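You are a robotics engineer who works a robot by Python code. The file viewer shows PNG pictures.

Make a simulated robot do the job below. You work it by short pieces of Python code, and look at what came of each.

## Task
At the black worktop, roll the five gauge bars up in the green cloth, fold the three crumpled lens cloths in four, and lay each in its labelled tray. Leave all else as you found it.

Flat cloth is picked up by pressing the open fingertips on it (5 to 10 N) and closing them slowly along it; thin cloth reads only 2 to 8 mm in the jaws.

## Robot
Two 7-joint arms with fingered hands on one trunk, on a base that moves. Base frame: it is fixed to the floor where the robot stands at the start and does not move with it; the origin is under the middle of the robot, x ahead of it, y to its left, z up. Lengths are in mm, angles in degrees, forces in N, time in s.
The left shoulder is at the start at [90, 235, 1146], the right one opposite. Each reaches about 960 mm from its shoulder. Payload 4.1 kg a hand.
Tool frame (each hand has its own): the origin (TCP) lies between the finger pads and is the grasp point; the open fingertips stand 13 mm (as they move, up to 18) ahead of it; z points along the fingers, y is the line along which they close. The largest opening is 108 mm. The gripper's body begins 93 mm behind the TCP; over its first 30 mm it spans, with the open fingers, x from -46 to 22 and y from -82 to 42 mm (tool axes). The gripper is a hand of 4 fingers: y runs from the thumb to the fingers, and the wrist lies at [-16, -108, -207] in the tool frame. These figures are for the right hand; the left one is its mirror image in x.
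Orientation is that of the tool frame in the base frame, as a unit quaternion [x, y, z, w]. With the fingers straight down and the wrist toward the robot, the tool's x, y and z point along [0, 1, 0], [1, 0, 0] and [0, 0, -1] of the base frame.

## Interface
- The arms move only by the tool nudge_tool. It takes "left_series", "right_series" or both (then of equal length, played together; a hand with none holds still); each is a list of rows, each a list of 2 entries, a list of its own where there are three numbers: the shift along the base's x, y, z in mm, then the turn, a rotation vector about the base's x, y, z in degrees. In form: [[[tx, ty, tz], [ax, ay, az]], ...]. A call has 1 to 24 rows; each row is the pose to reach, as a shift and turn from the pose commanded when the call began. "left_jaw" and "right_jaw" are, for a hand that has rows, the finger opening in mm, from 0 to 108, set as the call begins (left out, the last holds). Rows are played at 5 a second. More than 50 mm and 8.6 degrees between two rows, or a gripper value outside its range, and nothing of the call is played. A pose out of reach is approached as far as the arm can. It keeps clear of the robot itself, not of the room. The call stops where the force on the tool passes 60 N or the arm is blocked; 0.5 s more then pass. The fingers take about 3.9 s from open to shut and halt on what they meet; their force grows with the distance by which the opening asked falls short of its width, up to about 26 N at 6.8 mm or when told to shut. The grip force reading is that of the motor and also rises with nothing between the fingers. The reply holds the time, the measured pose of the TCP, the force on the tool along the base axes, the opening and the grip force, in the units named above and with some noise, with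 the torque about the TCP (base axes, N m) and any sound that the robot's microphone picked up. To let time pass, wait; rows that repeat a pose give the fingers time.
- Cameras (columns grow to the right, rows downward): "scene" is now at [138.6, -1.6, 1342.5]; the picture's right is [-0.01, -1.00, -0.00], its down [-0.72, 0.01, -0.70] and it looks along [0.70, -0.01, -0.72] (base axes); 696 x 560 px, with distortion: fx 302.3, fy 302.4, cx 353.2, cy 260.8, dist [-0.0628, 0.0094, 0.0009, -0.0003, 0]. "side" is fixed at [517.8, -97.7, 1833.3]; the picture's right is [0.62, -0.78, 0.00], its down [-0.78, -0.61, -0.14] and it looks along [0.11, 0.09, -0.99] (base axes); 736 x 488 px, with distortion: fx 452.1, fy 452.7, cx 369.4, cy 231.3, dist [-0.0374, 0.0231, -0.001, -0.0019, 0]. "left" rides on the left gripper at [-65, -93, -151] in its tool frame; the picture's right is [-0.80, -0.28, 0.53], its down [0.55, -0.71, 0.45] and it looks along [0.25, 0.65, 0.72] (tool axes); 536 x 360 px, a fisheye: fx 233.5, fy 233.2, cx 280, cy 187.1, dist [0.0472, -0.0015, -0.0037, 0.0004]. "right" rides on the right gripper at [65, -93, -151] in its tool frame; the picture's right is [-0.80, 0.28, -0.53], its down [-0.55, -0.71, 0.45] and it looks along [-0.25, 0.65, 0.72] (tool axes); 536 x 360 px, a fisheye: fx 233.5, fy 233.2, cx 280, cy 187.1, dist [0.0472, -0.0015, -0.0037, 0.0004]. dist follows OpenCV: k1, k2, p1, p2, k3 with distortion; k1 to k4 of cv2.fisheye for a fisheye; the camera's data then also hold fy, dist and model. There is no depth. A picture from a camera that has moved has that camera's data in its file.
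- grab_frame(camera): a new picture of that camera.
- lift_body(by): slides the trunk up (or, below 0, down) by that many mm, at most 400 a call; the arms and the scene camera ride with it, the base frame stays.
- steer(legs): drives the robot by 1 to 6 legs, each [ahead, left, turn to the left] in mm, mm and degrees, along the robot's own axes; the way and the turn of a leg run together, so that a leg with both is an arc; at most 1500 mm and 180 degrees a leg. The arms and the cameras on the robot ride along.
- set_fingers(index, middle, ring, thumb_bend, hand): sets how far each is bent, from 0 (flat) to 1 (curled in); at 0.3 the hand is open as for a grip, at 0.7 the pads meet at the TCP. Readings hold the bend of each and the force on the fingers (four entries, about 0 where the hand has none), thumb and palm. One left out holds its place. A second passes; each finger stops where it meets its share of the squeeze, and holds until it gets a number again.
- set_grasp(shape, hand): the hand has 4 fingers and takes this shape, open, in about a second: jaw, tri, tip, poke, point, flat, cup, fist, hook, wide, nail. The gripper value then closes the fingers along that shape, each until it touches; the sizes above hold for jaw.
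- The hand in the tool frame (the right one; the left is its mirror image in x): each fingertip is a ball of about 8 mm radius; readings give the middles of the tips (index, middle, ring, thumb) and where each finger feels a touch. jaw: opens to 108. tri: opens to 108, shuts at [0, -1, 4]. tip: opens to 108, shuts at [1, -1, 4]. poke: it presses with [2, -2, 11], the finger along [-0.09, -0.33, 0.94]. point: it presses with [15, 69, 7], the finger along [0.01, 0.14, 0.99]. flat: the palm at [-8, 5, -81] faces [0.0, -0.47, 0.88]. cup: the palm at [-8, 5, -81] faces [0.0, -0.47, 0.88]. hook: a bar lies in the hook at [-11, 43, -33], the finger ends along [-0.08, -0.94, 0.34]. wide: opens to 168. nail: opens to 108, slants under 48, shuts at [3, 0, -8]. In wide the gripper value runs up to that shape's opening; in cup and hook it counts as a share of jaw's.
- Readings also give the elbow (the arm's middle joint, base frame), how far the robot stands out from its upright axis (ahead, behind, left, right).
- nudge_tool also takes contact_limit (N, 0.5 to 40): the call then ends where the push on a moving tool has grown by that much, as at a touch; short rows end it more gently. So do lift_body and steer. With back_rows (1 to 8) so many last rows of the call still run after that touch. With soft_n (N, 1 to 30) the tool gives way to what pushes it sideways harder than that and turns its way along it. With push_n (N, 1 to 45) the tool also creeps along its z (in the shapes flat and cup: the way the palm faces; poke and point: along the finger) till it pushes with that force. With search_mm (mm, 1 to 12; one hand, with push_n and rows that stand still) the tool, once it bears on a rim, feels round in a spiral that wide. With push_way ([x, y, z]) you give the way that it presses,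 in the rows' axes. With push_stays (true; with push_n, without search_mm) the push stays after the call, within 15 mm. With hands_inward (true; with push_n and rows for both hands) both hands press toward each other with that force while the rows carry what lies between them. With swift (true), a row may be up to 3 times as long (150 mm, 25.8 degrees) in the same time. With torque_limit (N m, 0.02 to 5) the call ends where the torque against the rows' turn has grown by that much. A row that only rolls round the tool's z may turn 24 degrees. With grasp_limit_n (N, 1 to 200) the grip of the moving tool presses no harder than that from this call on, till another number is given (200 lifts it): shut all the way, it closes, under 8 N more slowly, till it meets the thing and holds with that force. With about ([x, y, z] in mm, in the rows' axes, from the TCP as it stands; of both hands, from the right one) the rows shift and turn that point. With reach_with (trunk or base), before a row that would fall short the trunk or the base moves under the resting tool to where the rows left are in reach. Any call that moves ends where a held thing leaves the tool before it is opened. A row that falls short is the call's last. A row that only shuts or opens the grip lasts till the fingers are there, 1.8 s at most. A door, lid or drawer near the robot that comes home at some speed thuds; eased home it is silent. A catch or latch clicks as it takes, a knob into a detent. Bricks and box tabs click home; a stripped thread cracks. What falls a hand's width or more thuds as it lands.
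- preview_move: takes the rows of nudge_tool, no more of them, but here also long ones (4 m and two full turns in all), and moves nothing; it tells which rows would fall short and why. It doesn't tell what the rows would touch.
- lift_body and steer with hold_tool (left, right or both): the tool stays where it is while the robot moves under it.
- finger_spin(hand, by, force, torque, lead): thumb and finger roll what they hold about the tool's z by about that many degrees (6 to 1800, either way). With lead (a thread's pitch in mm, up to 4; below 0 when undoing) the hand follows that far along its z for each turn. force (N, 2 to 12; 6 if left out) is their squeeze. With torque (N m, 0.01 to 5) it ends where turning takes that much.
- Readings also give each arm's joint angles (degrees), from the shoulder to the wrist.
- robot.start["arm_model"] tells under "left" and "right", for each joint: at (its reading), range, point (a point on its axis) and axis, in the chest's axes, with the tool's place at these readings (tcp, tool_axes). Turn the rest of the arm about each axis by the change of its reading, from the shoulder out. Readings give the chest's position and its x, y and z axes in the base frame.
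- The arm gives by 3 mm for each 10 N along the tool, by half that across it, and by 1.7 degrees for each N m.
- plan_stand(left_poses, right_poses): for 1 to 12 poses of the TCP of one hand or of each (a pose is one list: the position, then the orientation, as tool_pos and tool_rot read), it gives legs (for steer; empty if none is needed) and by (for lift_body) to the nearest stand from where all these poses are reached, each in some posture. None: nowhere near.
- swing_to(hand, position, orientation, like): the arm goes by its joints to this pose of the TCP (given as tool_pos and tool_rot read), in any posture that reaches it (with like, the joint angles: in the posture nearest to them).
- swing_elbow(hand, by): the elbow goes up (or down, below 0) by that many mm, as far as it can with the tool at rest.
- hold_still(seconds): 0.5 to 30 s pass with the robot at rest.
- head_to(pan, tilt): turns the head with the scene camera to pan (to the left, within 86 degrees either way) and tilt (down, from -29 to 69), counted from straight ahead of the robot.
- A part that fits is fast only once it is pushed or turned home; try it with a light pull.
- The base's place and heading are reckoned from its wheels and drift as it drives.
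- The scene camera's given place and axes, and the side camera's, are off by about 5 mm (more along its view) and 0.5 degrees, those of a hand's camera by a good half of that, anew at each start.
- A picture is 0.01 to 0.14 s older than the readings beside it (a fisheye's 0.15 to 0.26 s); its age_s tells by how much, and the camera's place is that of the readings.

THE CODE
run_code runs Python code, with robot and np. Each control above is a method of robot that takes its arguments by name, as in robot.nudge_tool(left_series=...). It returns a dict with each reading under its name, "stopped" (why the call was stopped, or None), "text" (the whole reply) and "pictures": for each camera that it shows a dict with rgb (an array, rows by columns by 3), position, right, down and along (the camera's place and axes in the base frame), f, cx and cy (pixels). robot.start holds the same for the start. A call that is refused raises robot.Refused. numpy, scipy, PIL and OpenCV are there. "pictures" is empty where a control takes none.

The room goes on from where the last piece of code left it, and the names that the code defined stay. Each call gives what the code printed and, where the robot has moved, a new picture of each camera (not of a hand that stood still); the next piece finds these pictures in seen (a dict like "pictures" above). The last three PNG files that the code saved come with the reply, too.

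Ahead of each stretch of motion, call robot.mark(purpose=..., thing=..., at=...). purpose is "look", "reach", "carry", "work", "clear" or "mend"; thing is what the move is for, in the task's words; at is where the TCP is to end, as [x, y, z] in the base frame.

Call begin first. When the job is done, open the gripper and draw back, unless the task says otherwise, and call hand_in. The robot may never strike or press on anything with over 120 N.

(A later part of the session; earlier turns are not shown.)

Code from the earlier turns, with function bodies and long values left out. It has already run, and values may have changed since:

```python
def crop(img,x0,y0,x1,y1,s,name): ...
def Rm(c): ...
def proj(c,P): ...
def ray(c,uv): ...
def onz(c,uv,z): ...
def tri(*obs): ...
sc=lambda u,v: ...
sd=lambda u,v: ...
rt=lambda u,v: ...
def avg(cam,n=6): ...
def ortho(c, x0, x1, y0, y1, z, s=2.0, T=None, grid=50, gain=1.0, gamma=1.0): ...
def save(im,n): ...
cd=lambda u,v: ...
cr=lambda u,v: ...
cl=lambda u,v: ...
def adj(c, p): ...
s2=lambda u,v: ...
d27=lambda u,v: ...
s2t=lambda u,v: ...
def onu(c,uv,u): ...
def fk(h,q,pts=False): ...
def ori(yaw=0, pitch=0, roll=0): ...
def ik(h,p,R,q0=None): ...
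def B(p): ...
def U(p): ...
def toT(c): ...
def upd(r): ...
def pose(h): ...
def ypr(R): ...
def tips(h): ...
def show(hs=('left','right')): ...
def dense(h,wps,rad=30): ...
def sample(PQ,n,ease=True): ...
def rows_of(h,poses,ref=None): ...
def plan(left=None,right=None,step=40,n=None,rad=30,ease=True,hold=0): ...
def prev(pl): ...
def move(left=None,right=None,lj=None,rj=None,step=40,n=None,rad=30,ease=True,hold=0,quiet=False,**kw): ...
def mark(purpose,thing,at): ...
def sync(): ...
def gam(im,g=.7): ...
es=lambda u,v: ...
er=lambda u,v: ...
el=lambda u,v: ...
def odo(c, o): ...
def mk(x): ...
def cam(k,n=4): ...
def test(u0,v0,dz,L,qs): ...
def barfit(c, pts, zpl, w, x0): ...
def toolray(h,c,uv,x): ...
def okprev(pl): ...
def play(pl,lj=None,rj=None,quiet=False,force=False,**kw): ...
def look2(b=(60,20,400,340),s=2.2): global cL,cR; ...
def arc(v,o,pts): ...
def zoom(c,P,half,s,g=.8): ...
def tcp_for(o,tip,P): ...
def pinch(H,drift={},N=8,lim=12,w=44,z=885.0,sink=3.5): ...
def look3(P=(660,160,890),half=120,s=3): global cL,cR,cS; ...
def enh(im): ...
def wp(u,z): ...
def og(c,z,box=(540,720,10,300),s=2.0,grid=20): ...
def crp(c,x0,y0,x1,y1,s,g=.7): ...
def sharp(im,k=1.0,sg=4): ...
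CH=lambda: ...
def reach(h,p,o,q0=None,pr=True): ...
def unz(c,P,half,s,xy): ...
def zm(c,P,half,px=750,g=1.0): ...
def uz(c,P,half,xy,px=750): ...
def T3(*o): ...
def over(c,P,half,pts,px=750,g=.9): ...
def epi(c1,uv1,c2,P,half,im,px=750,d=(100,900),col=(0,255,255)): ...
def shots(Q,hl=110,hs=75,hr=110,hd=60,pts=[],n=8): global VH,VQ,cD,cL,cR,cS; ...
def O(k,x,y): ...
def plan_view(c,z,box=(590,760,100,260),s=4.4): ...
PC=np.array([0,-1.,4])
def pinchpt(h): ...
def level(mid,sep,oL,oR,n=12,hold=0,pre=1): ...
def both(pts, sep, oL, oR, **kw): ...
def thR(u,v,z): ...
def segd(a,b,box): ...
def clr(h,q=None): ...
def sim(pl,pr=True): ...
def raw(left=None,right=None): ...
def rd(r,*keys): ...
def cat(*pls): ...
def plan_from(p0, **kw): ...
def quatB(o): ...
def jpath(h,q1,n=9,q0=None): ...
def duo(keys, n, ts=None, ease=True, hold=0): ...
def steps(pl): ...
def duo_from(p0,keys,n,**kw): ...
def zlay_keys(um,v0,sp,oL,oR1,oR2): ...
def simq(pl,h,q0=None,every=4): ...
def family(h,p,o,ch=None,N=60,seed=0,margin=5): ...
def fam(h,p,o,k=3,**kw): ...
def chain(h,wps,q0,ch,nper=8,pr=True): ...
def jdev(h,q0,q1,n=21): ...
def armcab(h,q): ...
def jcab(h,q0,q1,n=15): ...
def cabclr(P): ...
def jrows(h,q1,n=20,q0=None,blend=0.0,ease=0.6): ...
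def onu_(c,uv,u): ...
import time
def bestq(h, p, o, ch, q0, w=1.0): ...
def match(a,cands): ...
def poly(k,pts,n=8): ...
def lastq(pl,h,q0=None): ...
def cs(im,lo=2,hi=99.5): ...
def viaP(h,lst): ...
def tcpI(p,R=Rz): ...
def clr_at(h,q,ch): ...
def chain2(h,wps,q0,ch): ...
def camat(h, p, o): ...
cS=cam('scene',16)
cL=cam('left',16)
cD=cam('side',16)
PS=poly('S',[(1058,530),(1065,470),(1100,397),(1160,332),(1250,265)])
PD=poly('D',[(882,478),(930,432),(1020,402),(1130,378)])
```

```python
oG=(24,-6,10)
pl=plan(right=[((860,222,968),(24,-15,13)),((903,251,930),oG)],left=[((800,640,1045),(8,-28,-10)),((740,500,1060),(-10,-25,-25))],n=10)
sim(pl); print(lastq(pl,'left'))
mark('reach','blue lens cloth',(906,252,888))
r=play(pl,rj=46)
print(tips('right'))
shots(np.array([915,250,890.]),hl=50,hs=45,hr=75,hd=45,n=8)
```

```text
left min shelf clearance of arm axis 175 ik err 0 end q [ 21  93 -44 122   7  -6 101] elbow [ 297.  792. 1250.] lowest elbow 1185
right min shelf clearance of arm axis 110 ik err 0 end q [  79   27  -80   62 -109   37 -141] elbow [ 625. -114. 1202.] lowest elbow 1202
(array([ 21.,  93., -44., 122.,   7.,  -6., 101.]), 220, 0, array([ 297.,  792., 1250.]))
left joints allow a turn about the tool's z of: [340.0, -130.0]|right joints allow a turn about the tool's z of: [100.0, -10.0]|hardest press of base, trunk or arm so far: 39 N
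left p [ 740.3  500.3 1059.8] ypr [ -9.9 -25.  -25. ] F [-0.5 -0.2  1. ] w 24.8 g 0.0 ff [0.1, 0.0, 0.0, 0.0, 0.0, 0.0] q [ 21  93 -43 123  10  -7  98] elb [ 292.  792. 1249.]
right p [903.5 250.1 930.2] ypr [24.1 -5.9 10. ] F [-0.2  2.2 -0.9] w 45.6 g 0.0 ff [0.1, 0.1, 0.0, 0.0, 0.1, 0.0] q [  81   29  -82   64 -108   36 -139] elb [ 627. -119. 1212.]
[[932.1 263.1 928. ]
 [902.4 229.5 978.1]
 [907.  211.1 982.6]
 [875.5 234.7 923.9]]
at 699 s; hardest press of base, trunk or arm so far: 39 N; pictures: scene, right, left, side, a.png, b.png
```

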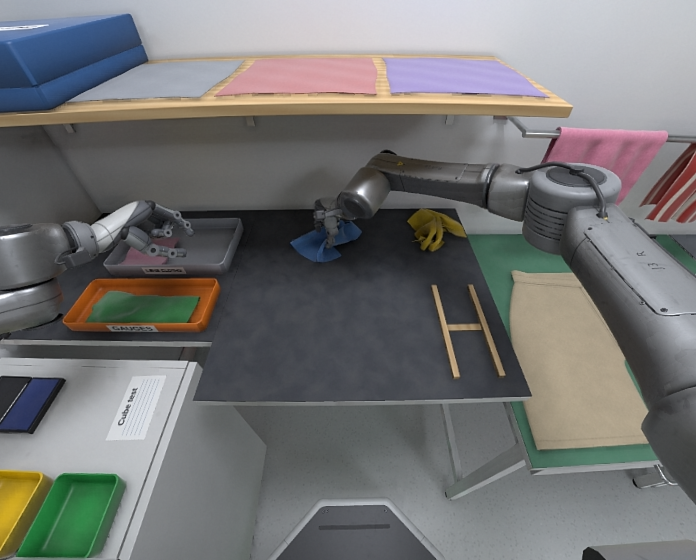

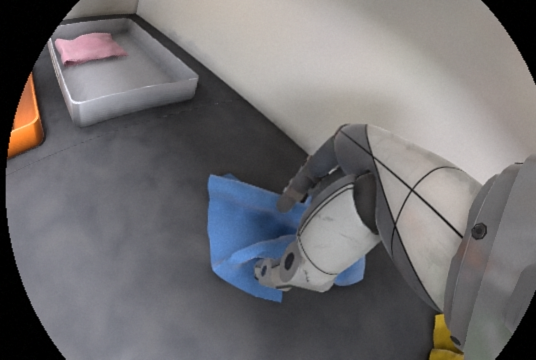

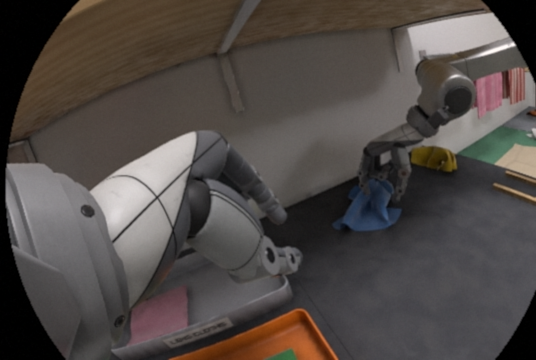

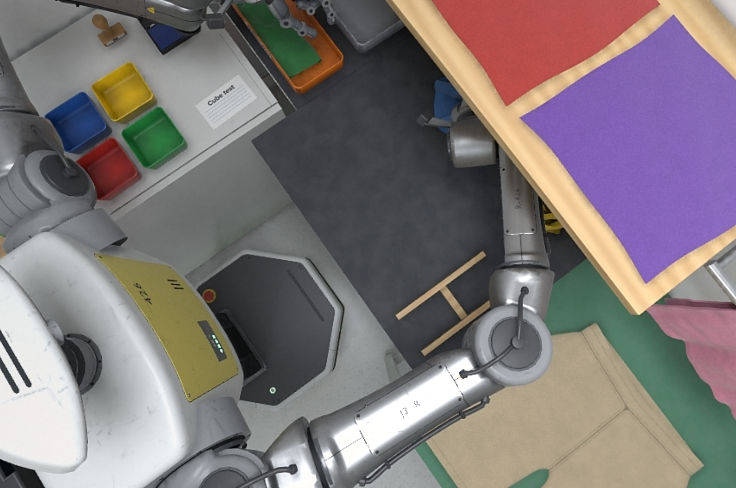

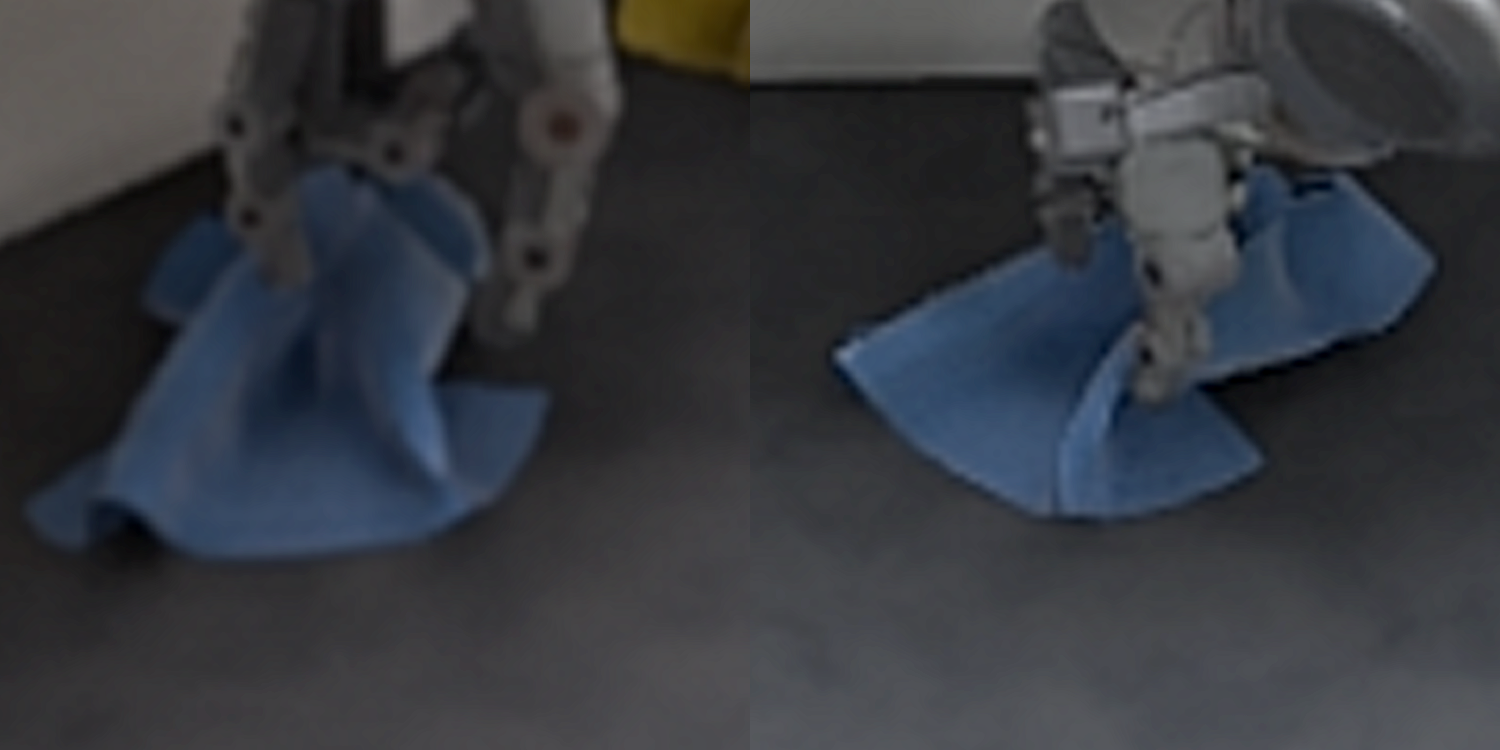

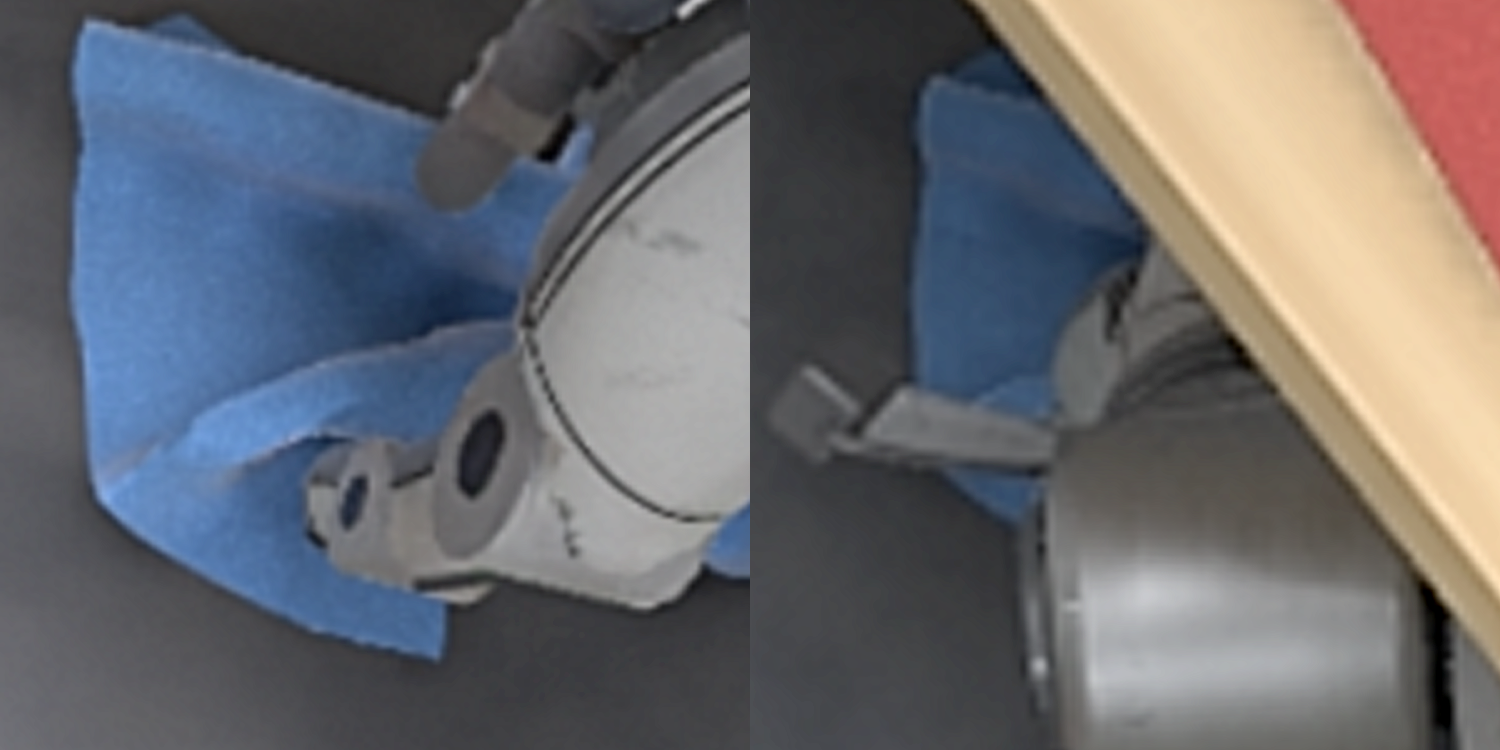

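```python
oG=(24,-5,10)
pl=raw(right=[((905,251,920),oG),((907,251,906),oG),((909,251,895),oG),((909,251,889),oG)])
r=play(pl,quiet=True)
mark('work','blue lens cloth',(909,251,889))
pl=raw(right=[((909,251,889),oG)]*9)
r=play(pl,rj=0,grasp_limit_n=12)
pl=plan(right=[((900,247,930),(24,-8,10)),((850,220,1010),(22,-18,12))],n=7)
sim(pl)
mark('carry','blue lens cloth',(690,150,1170))
r=play(pl)
shots(np.array([880,240,940.]),hl=90,hs=75,hr=130,hd=70,n=4)
```

```text
right joints allow a turn about the tool's z of: [90.0, 0.0]|hardest press of base, trunk or arm so far: 39 N
right p [909.8 250.3 889.2] ypr [24.2 -5.2  9.8] F [-1.3  0.5  0. ] w 0.0 g 12.2 ff [0.0, 0.1, 0.0, 0.0, 0.0, 0.0] q [  78   26  -83   59 -107   33 -143] elb [ 626. -106. 1186.]
right min shelf clearance of arm axis 102 ik err 0 end q [  79   42  -75   93 -134   42 -113] elbow [ 605. -202. 1237.] lowest elbow 1187
right joints allow a turn about the tool's z of: [350.0, -20.0]|hardest press of base, trunk or arm so far: 39 N
right p [ 850.6  219.  1010.4] ypr [ 21.9 -18.1  12. ] F [ 0.9  1.5 -2.2] w 0.0 g 11.8 ff [0.1, 0.0, 0.0, 0.0, 0.0, 0.0] q [  81   43  -77   94 -135   42 -109] elb [ 607. -204. 1248.]
at 706 s; hardest press of base, trunk or arm so far: 39 N; pictures: scene, right, side, a.png, b.png
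```

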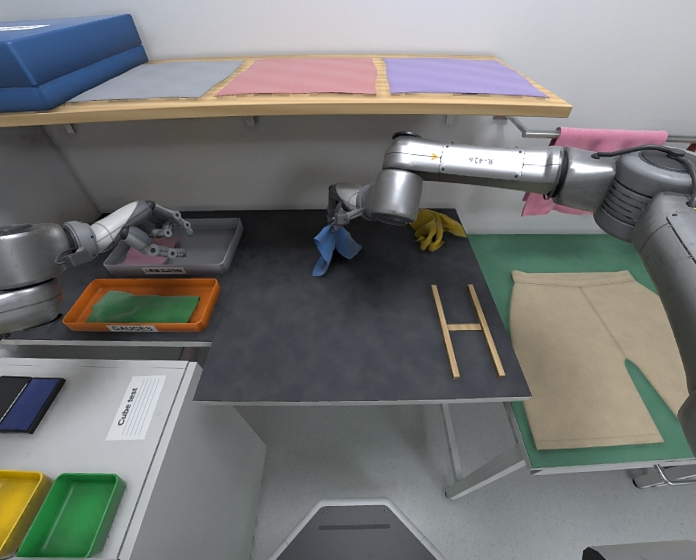

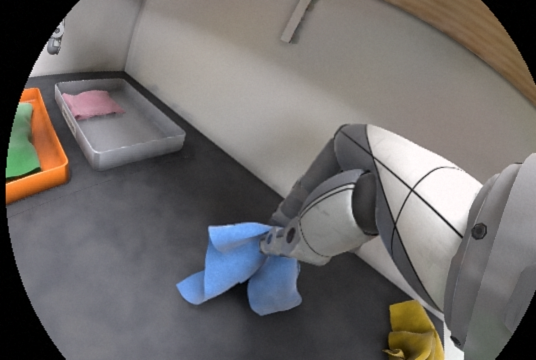

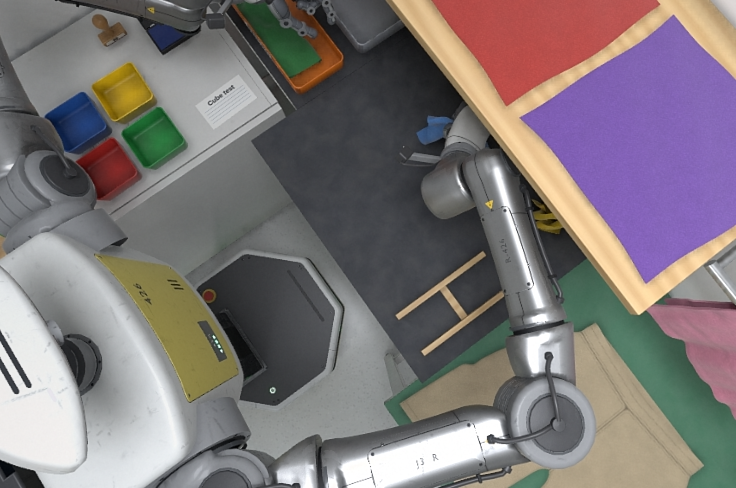

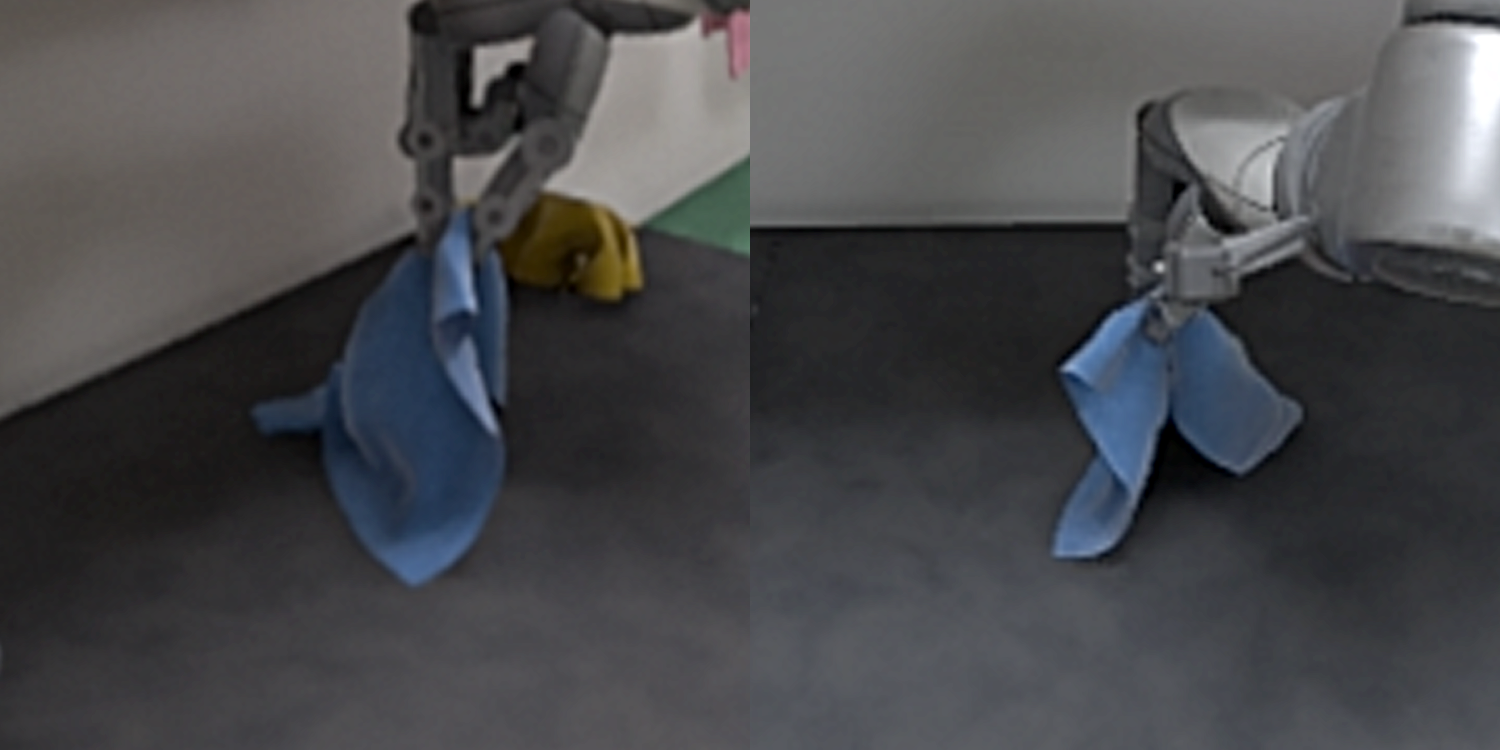

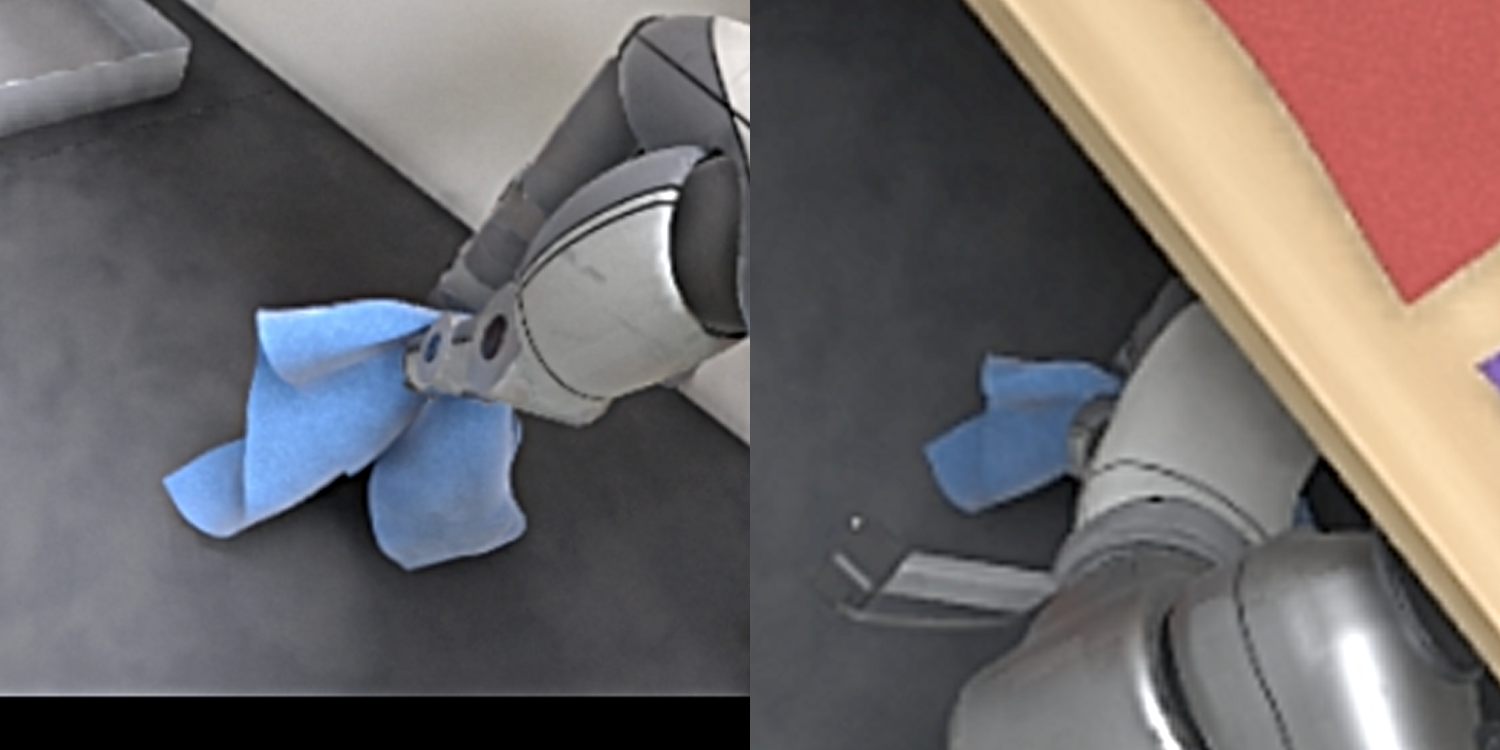

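```python
mark('carry','blue lens cloth',(640,150,1200))
r=robot.steer(legs=[[-210,-5,0]]); upd(r); sync(); print(r['stopped'],CH().round()); show()
pl=plan(right=[((640,185,1110),(22,-22,14)),((635,150,1205),(22,-26,16))],left=[((540,440,1075),(-14,-18,-45)),((555,375,1075),(-18,-10,-62))],n=9)
sim(pl); print(lastq(pl,'left'),okprev(pl))
```

```text
None [ -50.  169. 1234.]
left p [ 529.1  495.3 1059.5] ypr [ -9.9 -25.  -25. ] F [-2.6  2.1 -0.1] w 24.8 g 0.2 ff [0.0, 0.1, 0.0, 0.1, 0.1, 0.1] q [ 21  93 -43 123  10  -7  98] elb [  81.  786. 1249.]
right p [ 639.6  214.  1010.1] ypr [ 21.9 -18.1  12. ] F [-1.   1.1 -0.2] w 0.0 g 11.6 ff [0.0, 0.0, 0.0, 0.0, 0.0, 0.0] q [  81   43  -77   94 -135   42 -110] elb [ 395. -209. 1248.]
left min shelf clearance of arm axis 295 ik err 0 end q [ 59  79 -83 103  16  28 123] elbow [ 213.  746. 1241.] lowest elbow 1241
right min shelf clearance of arm axis 156 ik err 0 end q [  92   59  -73   99 -113   36 -123] elbow [ 341. -281. 1344.] lowest elbow 1252
(array([ 59.,  79., -83., 103.,  16.,  28., 123.]), 228, 0, array([ 213.,  746., 1241.])) True
at 709 s; hardest press of base, trunk or arm so far: 39 N; pictures: scene, right, left, side
```

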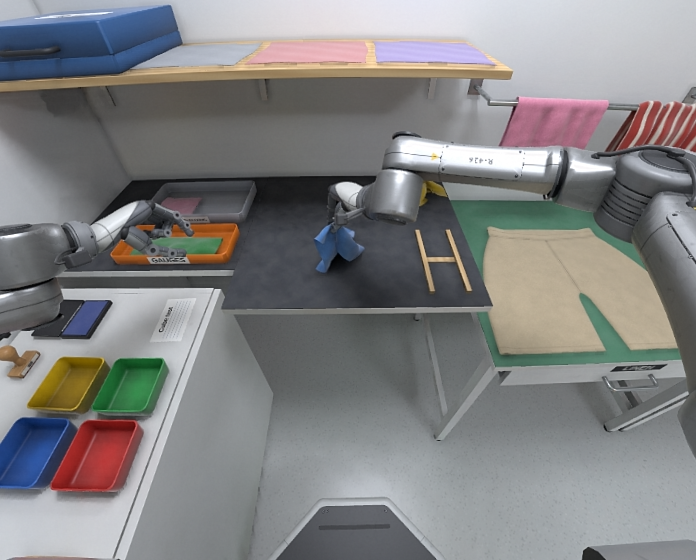

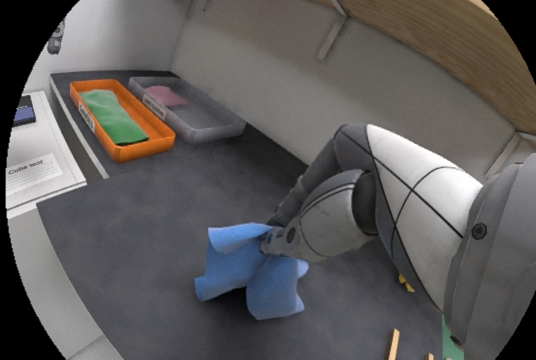

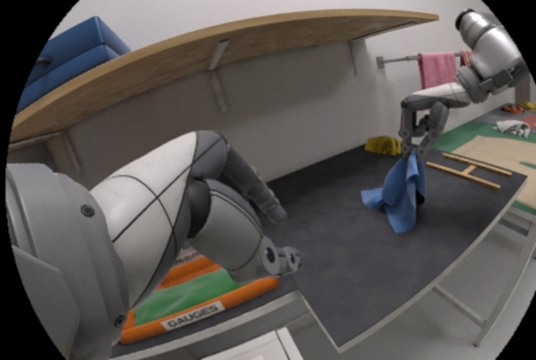

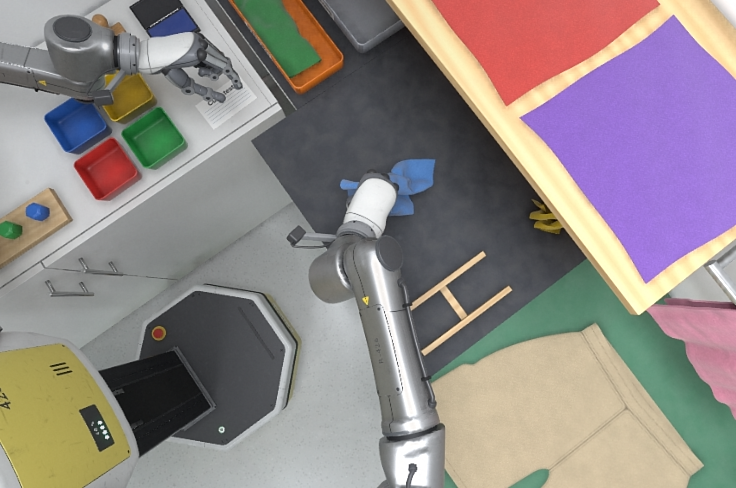

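```python
pl=plan(right=[((640,185,1110),(22,-22,14)),((635,150,1190),(22,-26,16))],left=[((540,440,1075),(-14,-18,-45)),((555,375,1065),(-18,-10,-62))],n=9)
r=play(pl,lj=32)
time.sleep(3)
shots(np.array([640,160,1070.]),hl=115,hs=85,hr=130,hd=90,n=8)
```

```text
left joints allow a turn about the tool's z of: [120.0, -50.0]|right joints allow a turn about the tool's z of: [330.0, -10.0]|hardest press of base, trunk or arm so far: 39 N
left p [ 555.   374.8 1065.2] ypr [-17.8  -9.8 -62.1] F [-1.6  2.9 -0.2] w 29.1 g 0.0 ff [0.1, 0.0, 0.0, 0.0, 0.1, 0.1] q [ 62  79 -88 105  21  28 118] elb [ 212.  744. 1248.]
right p [ 634.8  150.2 1190.3] ypr [ 21.9 -26.   16.1] F [-0.5  2.  -1.9] w 0.0 g 11.5 ff [0.0, 0.0, 0.0, 0.1, 0.0, 0.0] q [  90   60  -72  101 -117   37 -120] elb [ 342. -286. 1336.]
at 712 s; hardest press of base, trunk or arm so far: 39 N; pictures: scene, right, left, side, a.png, b.png
```

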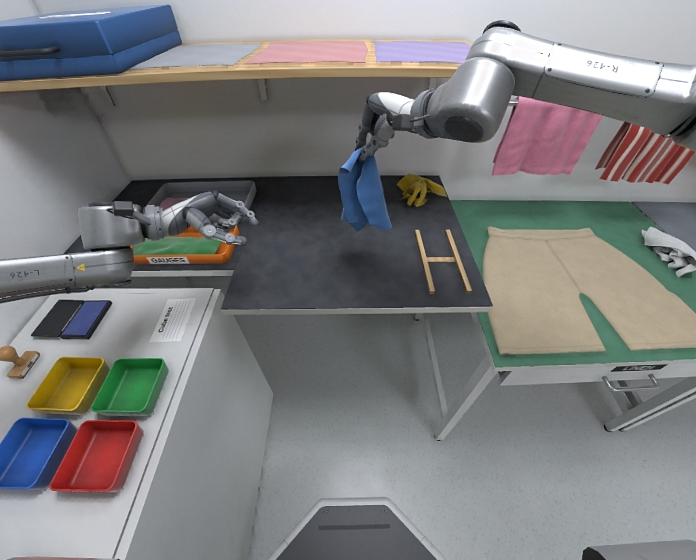

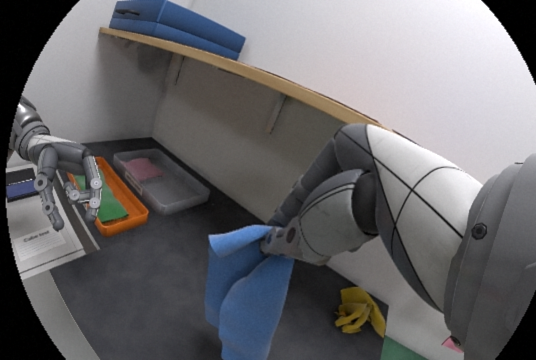

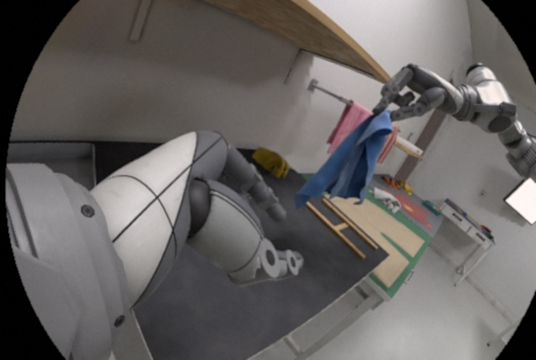

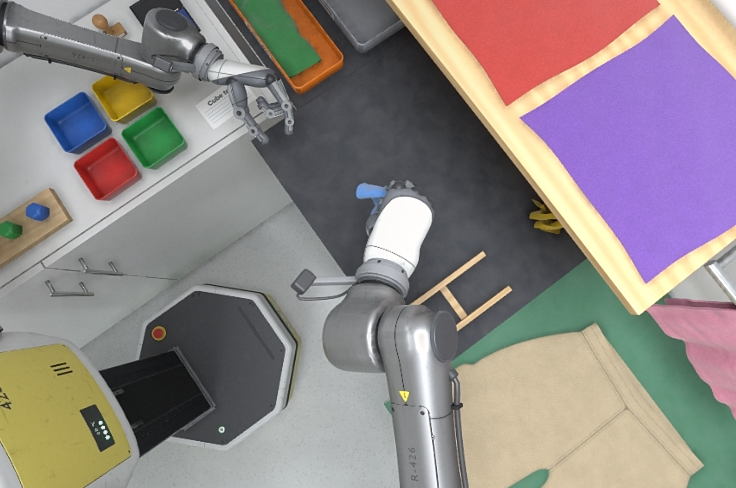

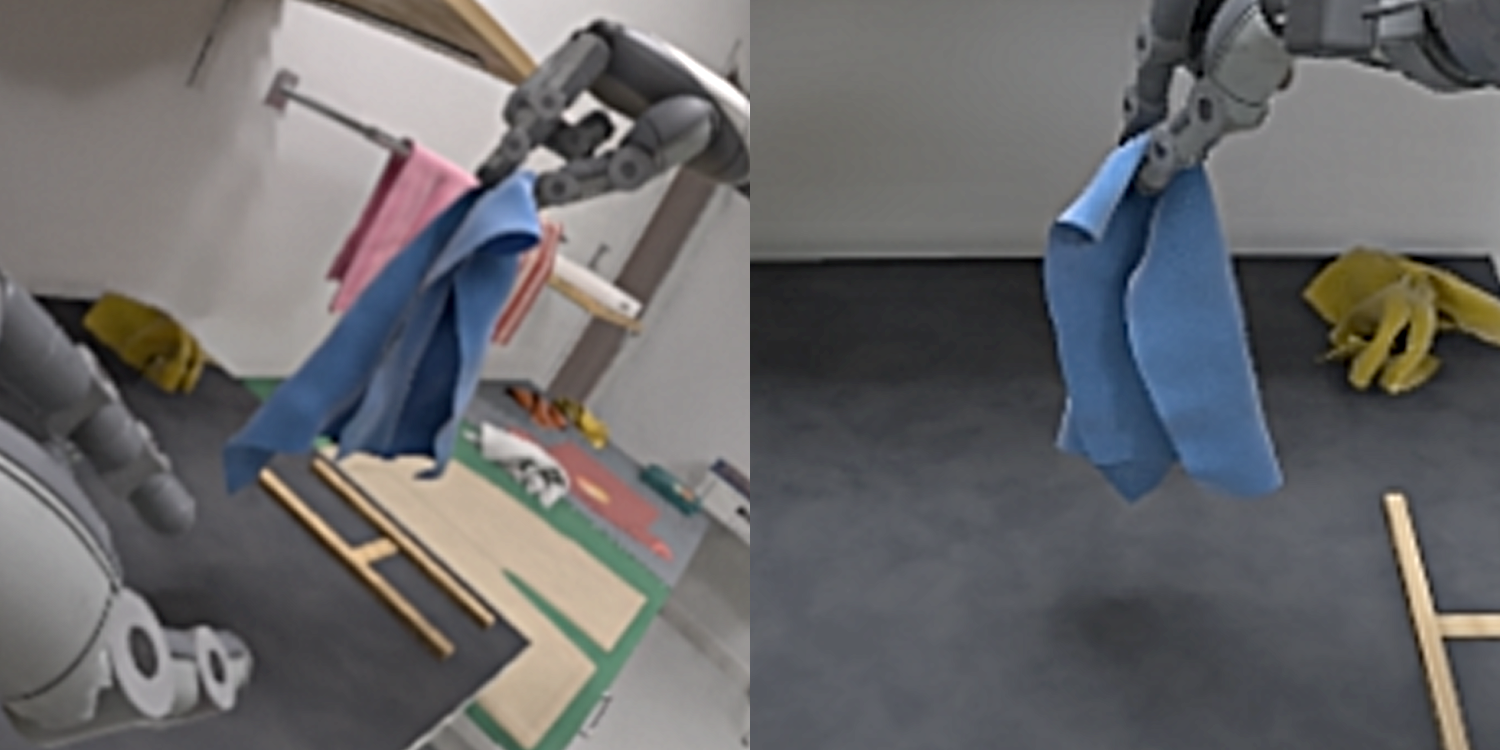

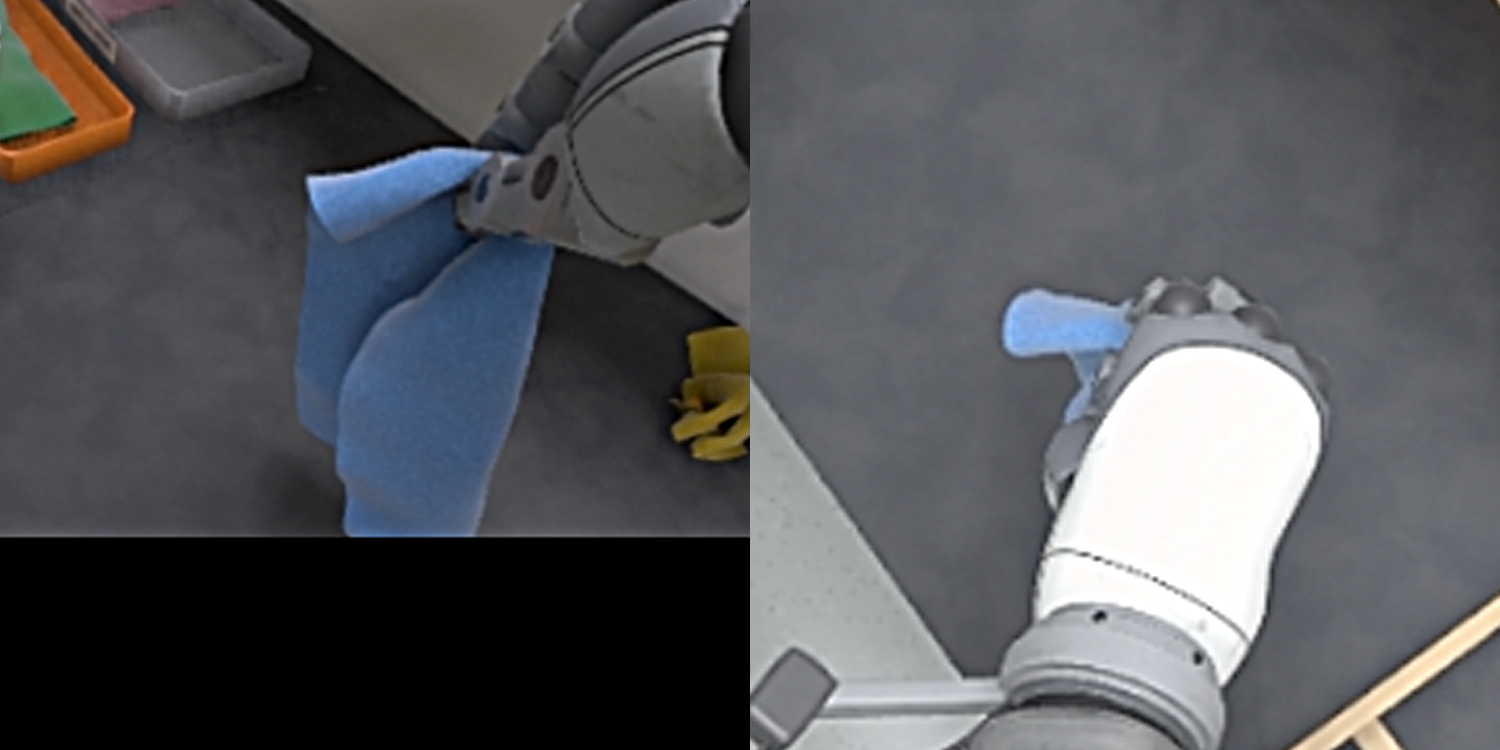

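```python
T3(O('L',232,492),O('S',1132,502))
T3(O('L',330,455),O('S',1058,447))
T3(O('L',418,477),O('S',1282,487))
T3(O('L',418,477),O('S',1200,485))
time.sleep(3)
shots(np.array([645,160,1010.]),hl=55,hs=42,hr=130,hd=90,n=16)
```

```text
[684.4 154.9 953.3] [0.4 0.4]
[ 624.4  193.6 1035.6] [2.4 2.4]
[ 617.3   81.3 1013.6] [3. 3.]
[ 602.5  124.1 1029.1] [1.7 1.7]
at 712 s; hardest press of base, trunk or arm so far: 39 N; pictures: a.png, b.png
```

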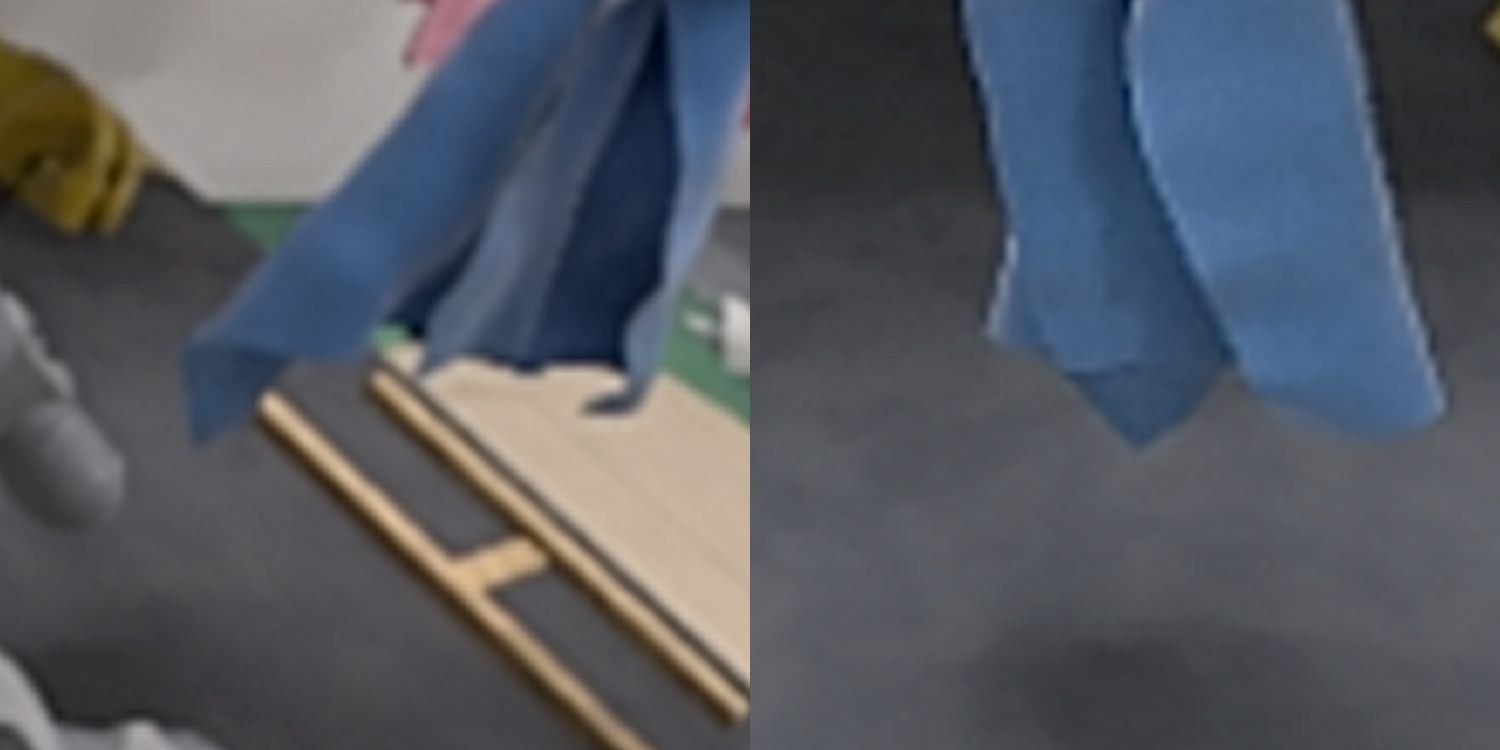

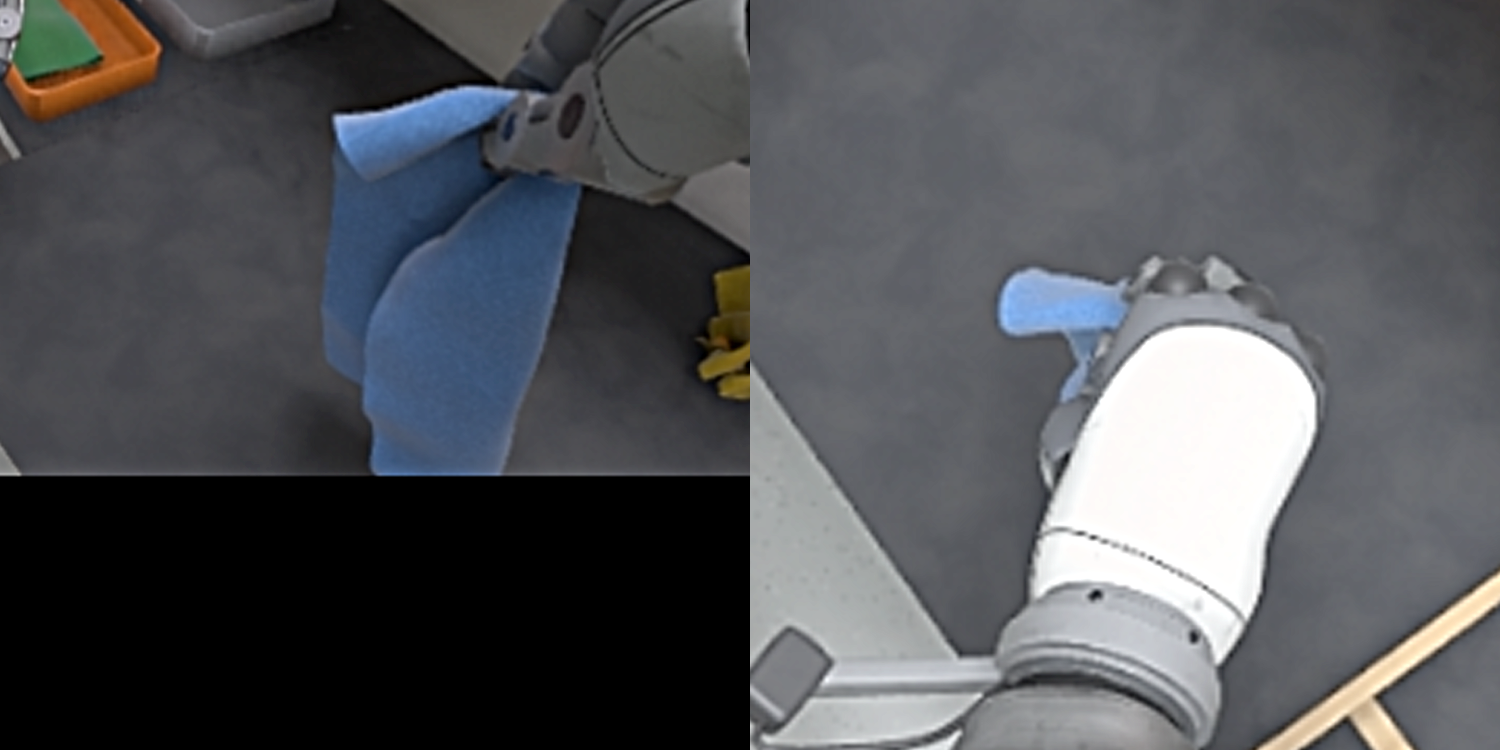

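```python
Ct=T3(O('L',200,445),O('S',1137,450))
SLh=poly('S',[(1137,450),(1070,375),(1040,340),(1015,280)]); SRh=poly('S',[(1137,450),(1225,365),(1260,330)])
for p in [(190,400),(186,355),(200,342),(245,405),(285,368)]:
    print(p,match(O('L',*p),SLh),match(O('L',*p),SRh))
print(cL['position'],cS['position'])
for p,q in [((425,375),(987,333)),((583,411),(1250,395)),((630,408),(1330,430)),((530,372),(1225,360))]: T3(O('L',*p),O('S',*q))
```

```text
[683.9 155.8 952.8] [0.3 0.3]
(190, 400) (array([686.1, 169.8, 970.6]), np.float64(0.4), 6) (array([702.4, 142.7, 953.4]), np.float64(0.5), 4)
(186, 355) (array([687.4, 180.5, 986.1]), np.float64(0.1), 14) (array([722.1, 126.7, 955.3]), np.float64(0.3), 10)
(200, 342) (array([683.9, 183.2, 993.9]), np.float64(0.3), 17) (array([722.1, 123.1, 960.2]), np.float64(0.3), 13)
(245, 405) (array([670.8, 167.6, 980.2]), np.float64(0.1), 5) (array([684.6, 143.6, 966.7]), np.float64(0.3), 4)
(285, 368) (array([ 660.4,  177.2, 1002.3]), np.float64(0.1), 11) (array([683.6, 134.7, 979.6]), np.float64(0.4), 7)
[ 474.9  511.4 1177.7] [  96.   170.9 1442.7]
[ 619.5  194.4 1038.4] [4. 4.]
[ 603.1  131.1 1031.9] [3.7 3.7]
[ 596.5  111.9 1031. ] [0. 0.]
[ 619.   136.2 1031.7] [2.5 2.5]
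at 712 s; hardest press of base, trunk or arm so far: 39 N; pictures: none, as the robot has not moved
```

```python
print(PC)
for o in [(-10,-5,-70),(-10,-5,-85),(-15,0,-90),(-10,10,-85),(-20,-5,-100)]:
    for z in (968,1018):
        pl=plan(left=[((650,290,z+20),(o[0]-3,o[1]-2,(o[2]-62)/2)),((672,225,z+8),o),((680,157,z),o)],n=12)
        print(o,z,lastq(pl,'left')); sim(pl)
```

```text
[ 0. -1.  4.]
(-10, -5, -70) 968 (array([ 58.,  41., -79.,  80.,  30.,  12., 113.]), 166, 0, array([ 346.,  579., 1103.]))
left min shelf clearance of arm axis 295 ik err 0 end q [ 58  41 -79  80  30  12 113] elbow [ 346.  579. 1103.] lowest elbow 1103
(-10, -5, -70) 1018 (array([ 62.,  44., -79.,  84.,  29.,   9., 118.]), 205, 0, array([ 351.,  592., 1133.]))
left min shelf clearance of arm axis 262 ik err 0 end q [ 62  44 -79  84  29   9 118] elbow [ 351.  592. 1133.] lowest elbow 1133
(-10, -5, -85) 968 (array([ 55.,  36., -78.,  72.,  38.,  26., 112.]), 140, 0, array([ 341.,  560., 1072.]))
left min shelf clearance of arm axis 299 ik err 0 end q [ 55  36 -78  72  38  26 112] elbow [ 341.  560. 1072.] lowest elbow 1072
(-10, -5, -85) 1018 (array([ 56.,  40., -75.,  79.,  37.,  21., 114.]), 173, 0, array([ 343.,  577., 1094.]))
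left min shelf clearance of arm axis 272 ik err 0 end q [ 56  40 -75  79  37  21 114] elbow [ 343.  577. 1094.] lowest elbow 1094
(-15, 0, -90) 968 (array([ 59.,  35., -87.,  65.,  38.,  37., 124.]), 133, 0, array([ 358.,  542., 1088.]))
left min shelf clearance of arm axis 294 ik err 0 end q [ 59  35 -87  65  38  37 124] elbow [ 358.  542. 1088.] lowest elbow 1088
(-15, 0, -90) 1018 (array([ 61.,  39., -84.,  72.,  38.,  32., 125.]), 172, 0, array([ 360.,  563., 1115.]))
left min shelf clearance of arm axis 266 ik err 0 end q [ 61  39 -84  72  38  32 125] elbow [ 360.  563. 1115.] lowest elbow 1115
(-10, 10, -85) 968 (array([ 60.,  40., -85.,  76.,  38.,  21., 129.]), 162, 0, array([ 354.,  570., 1108.]))
left min shelf clearance of arm axis 290 ik err 0 end q [ 60  40 -85  76  38  21 129] elbow [ 354.  570. 1108.] lowest elbow 1108
(-10, 10, -85) 1018 (array([ 63.,  43., -84.,  82.,  37.,  17., 132.]), 201, 0, array([ 356.,  585., 1135.]))
left min shelf clearance of arm axis 258 ik err 0 end q [ 63  43 -84  82  37  17 132] elbow [ 356.  585. 1135.] lowest elbow 1135
(-20, -5, -100) 968 (array([ 59.,  25., -91.,  45.,  40.,  60., 129.]), 102, 0, array([ 364.,  482., 1062.]))
left min shelf clearance of arm axis 295 ik err 0 end q [ 59  25 -91  45  40  60 129] elbow [ 364.  482. 1062.] lowest elbow 1062
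(-20, -5, -100) 1018 (array([ 61.,  31., -88.,  57.,  40.,  52., 128.]), 140, 0, array([ 368.,  518., 1091.]))
left min shelf clearance of arm axis 271 ik err 0 end q [ 61  31 -88  57  40  52 128] elbow [ 368.  518. 1091.] lowest elbow 1091
at 712 s; hardest press of base, trunk or arm so far: 39 N; pictures: none, as the robot has not moved
```

```python
oC=(-8,-3,-84)
mark('reach','blue lens cloth',(685,160,968))
pl=plan(left=[((650,300,995),(-12,-6,-75)),((678,212,973),oC)],n=8)
print(lastq(pl,'left'))
r=play(pl,lj=34)
time.sleep(2)
print(tips('left'))
shots(np.array([680,175,975.]),hl=60,hs=35,hr=130,hd=60,n=8)
```

```text
(array([ 54.,  43., -78.,  77.,  38.,  26., 114.]), 139, 0, array([ 325.,  601., 1088.]))
left joints allow a turn about the tool's z of: [50.0, -50.0]|hardest press of base, trunk or arm so far: 39 N
left p [677.7 211.  972.9] ypr [ -7.9  -3.  -83.7] F [-3.6  4.4 -0.6] w 32.2 g 0.0 ff [0.0, 0.0, 0.0, 0.1, 0.0, 0.0] q [ 54  44 -78  78  37  25 114] elb [ 321.  603. 1088.]
[[701.8 202.3 974. ]
 [681.2 262.6 969.5]
 [680.3 274.1 952.6]
 [653.3 212.2 969.2]]
at 714 s; hardest press of base, trunk or arm so far: 39 N; pictures: scene, left, side, a.png, b.png
```

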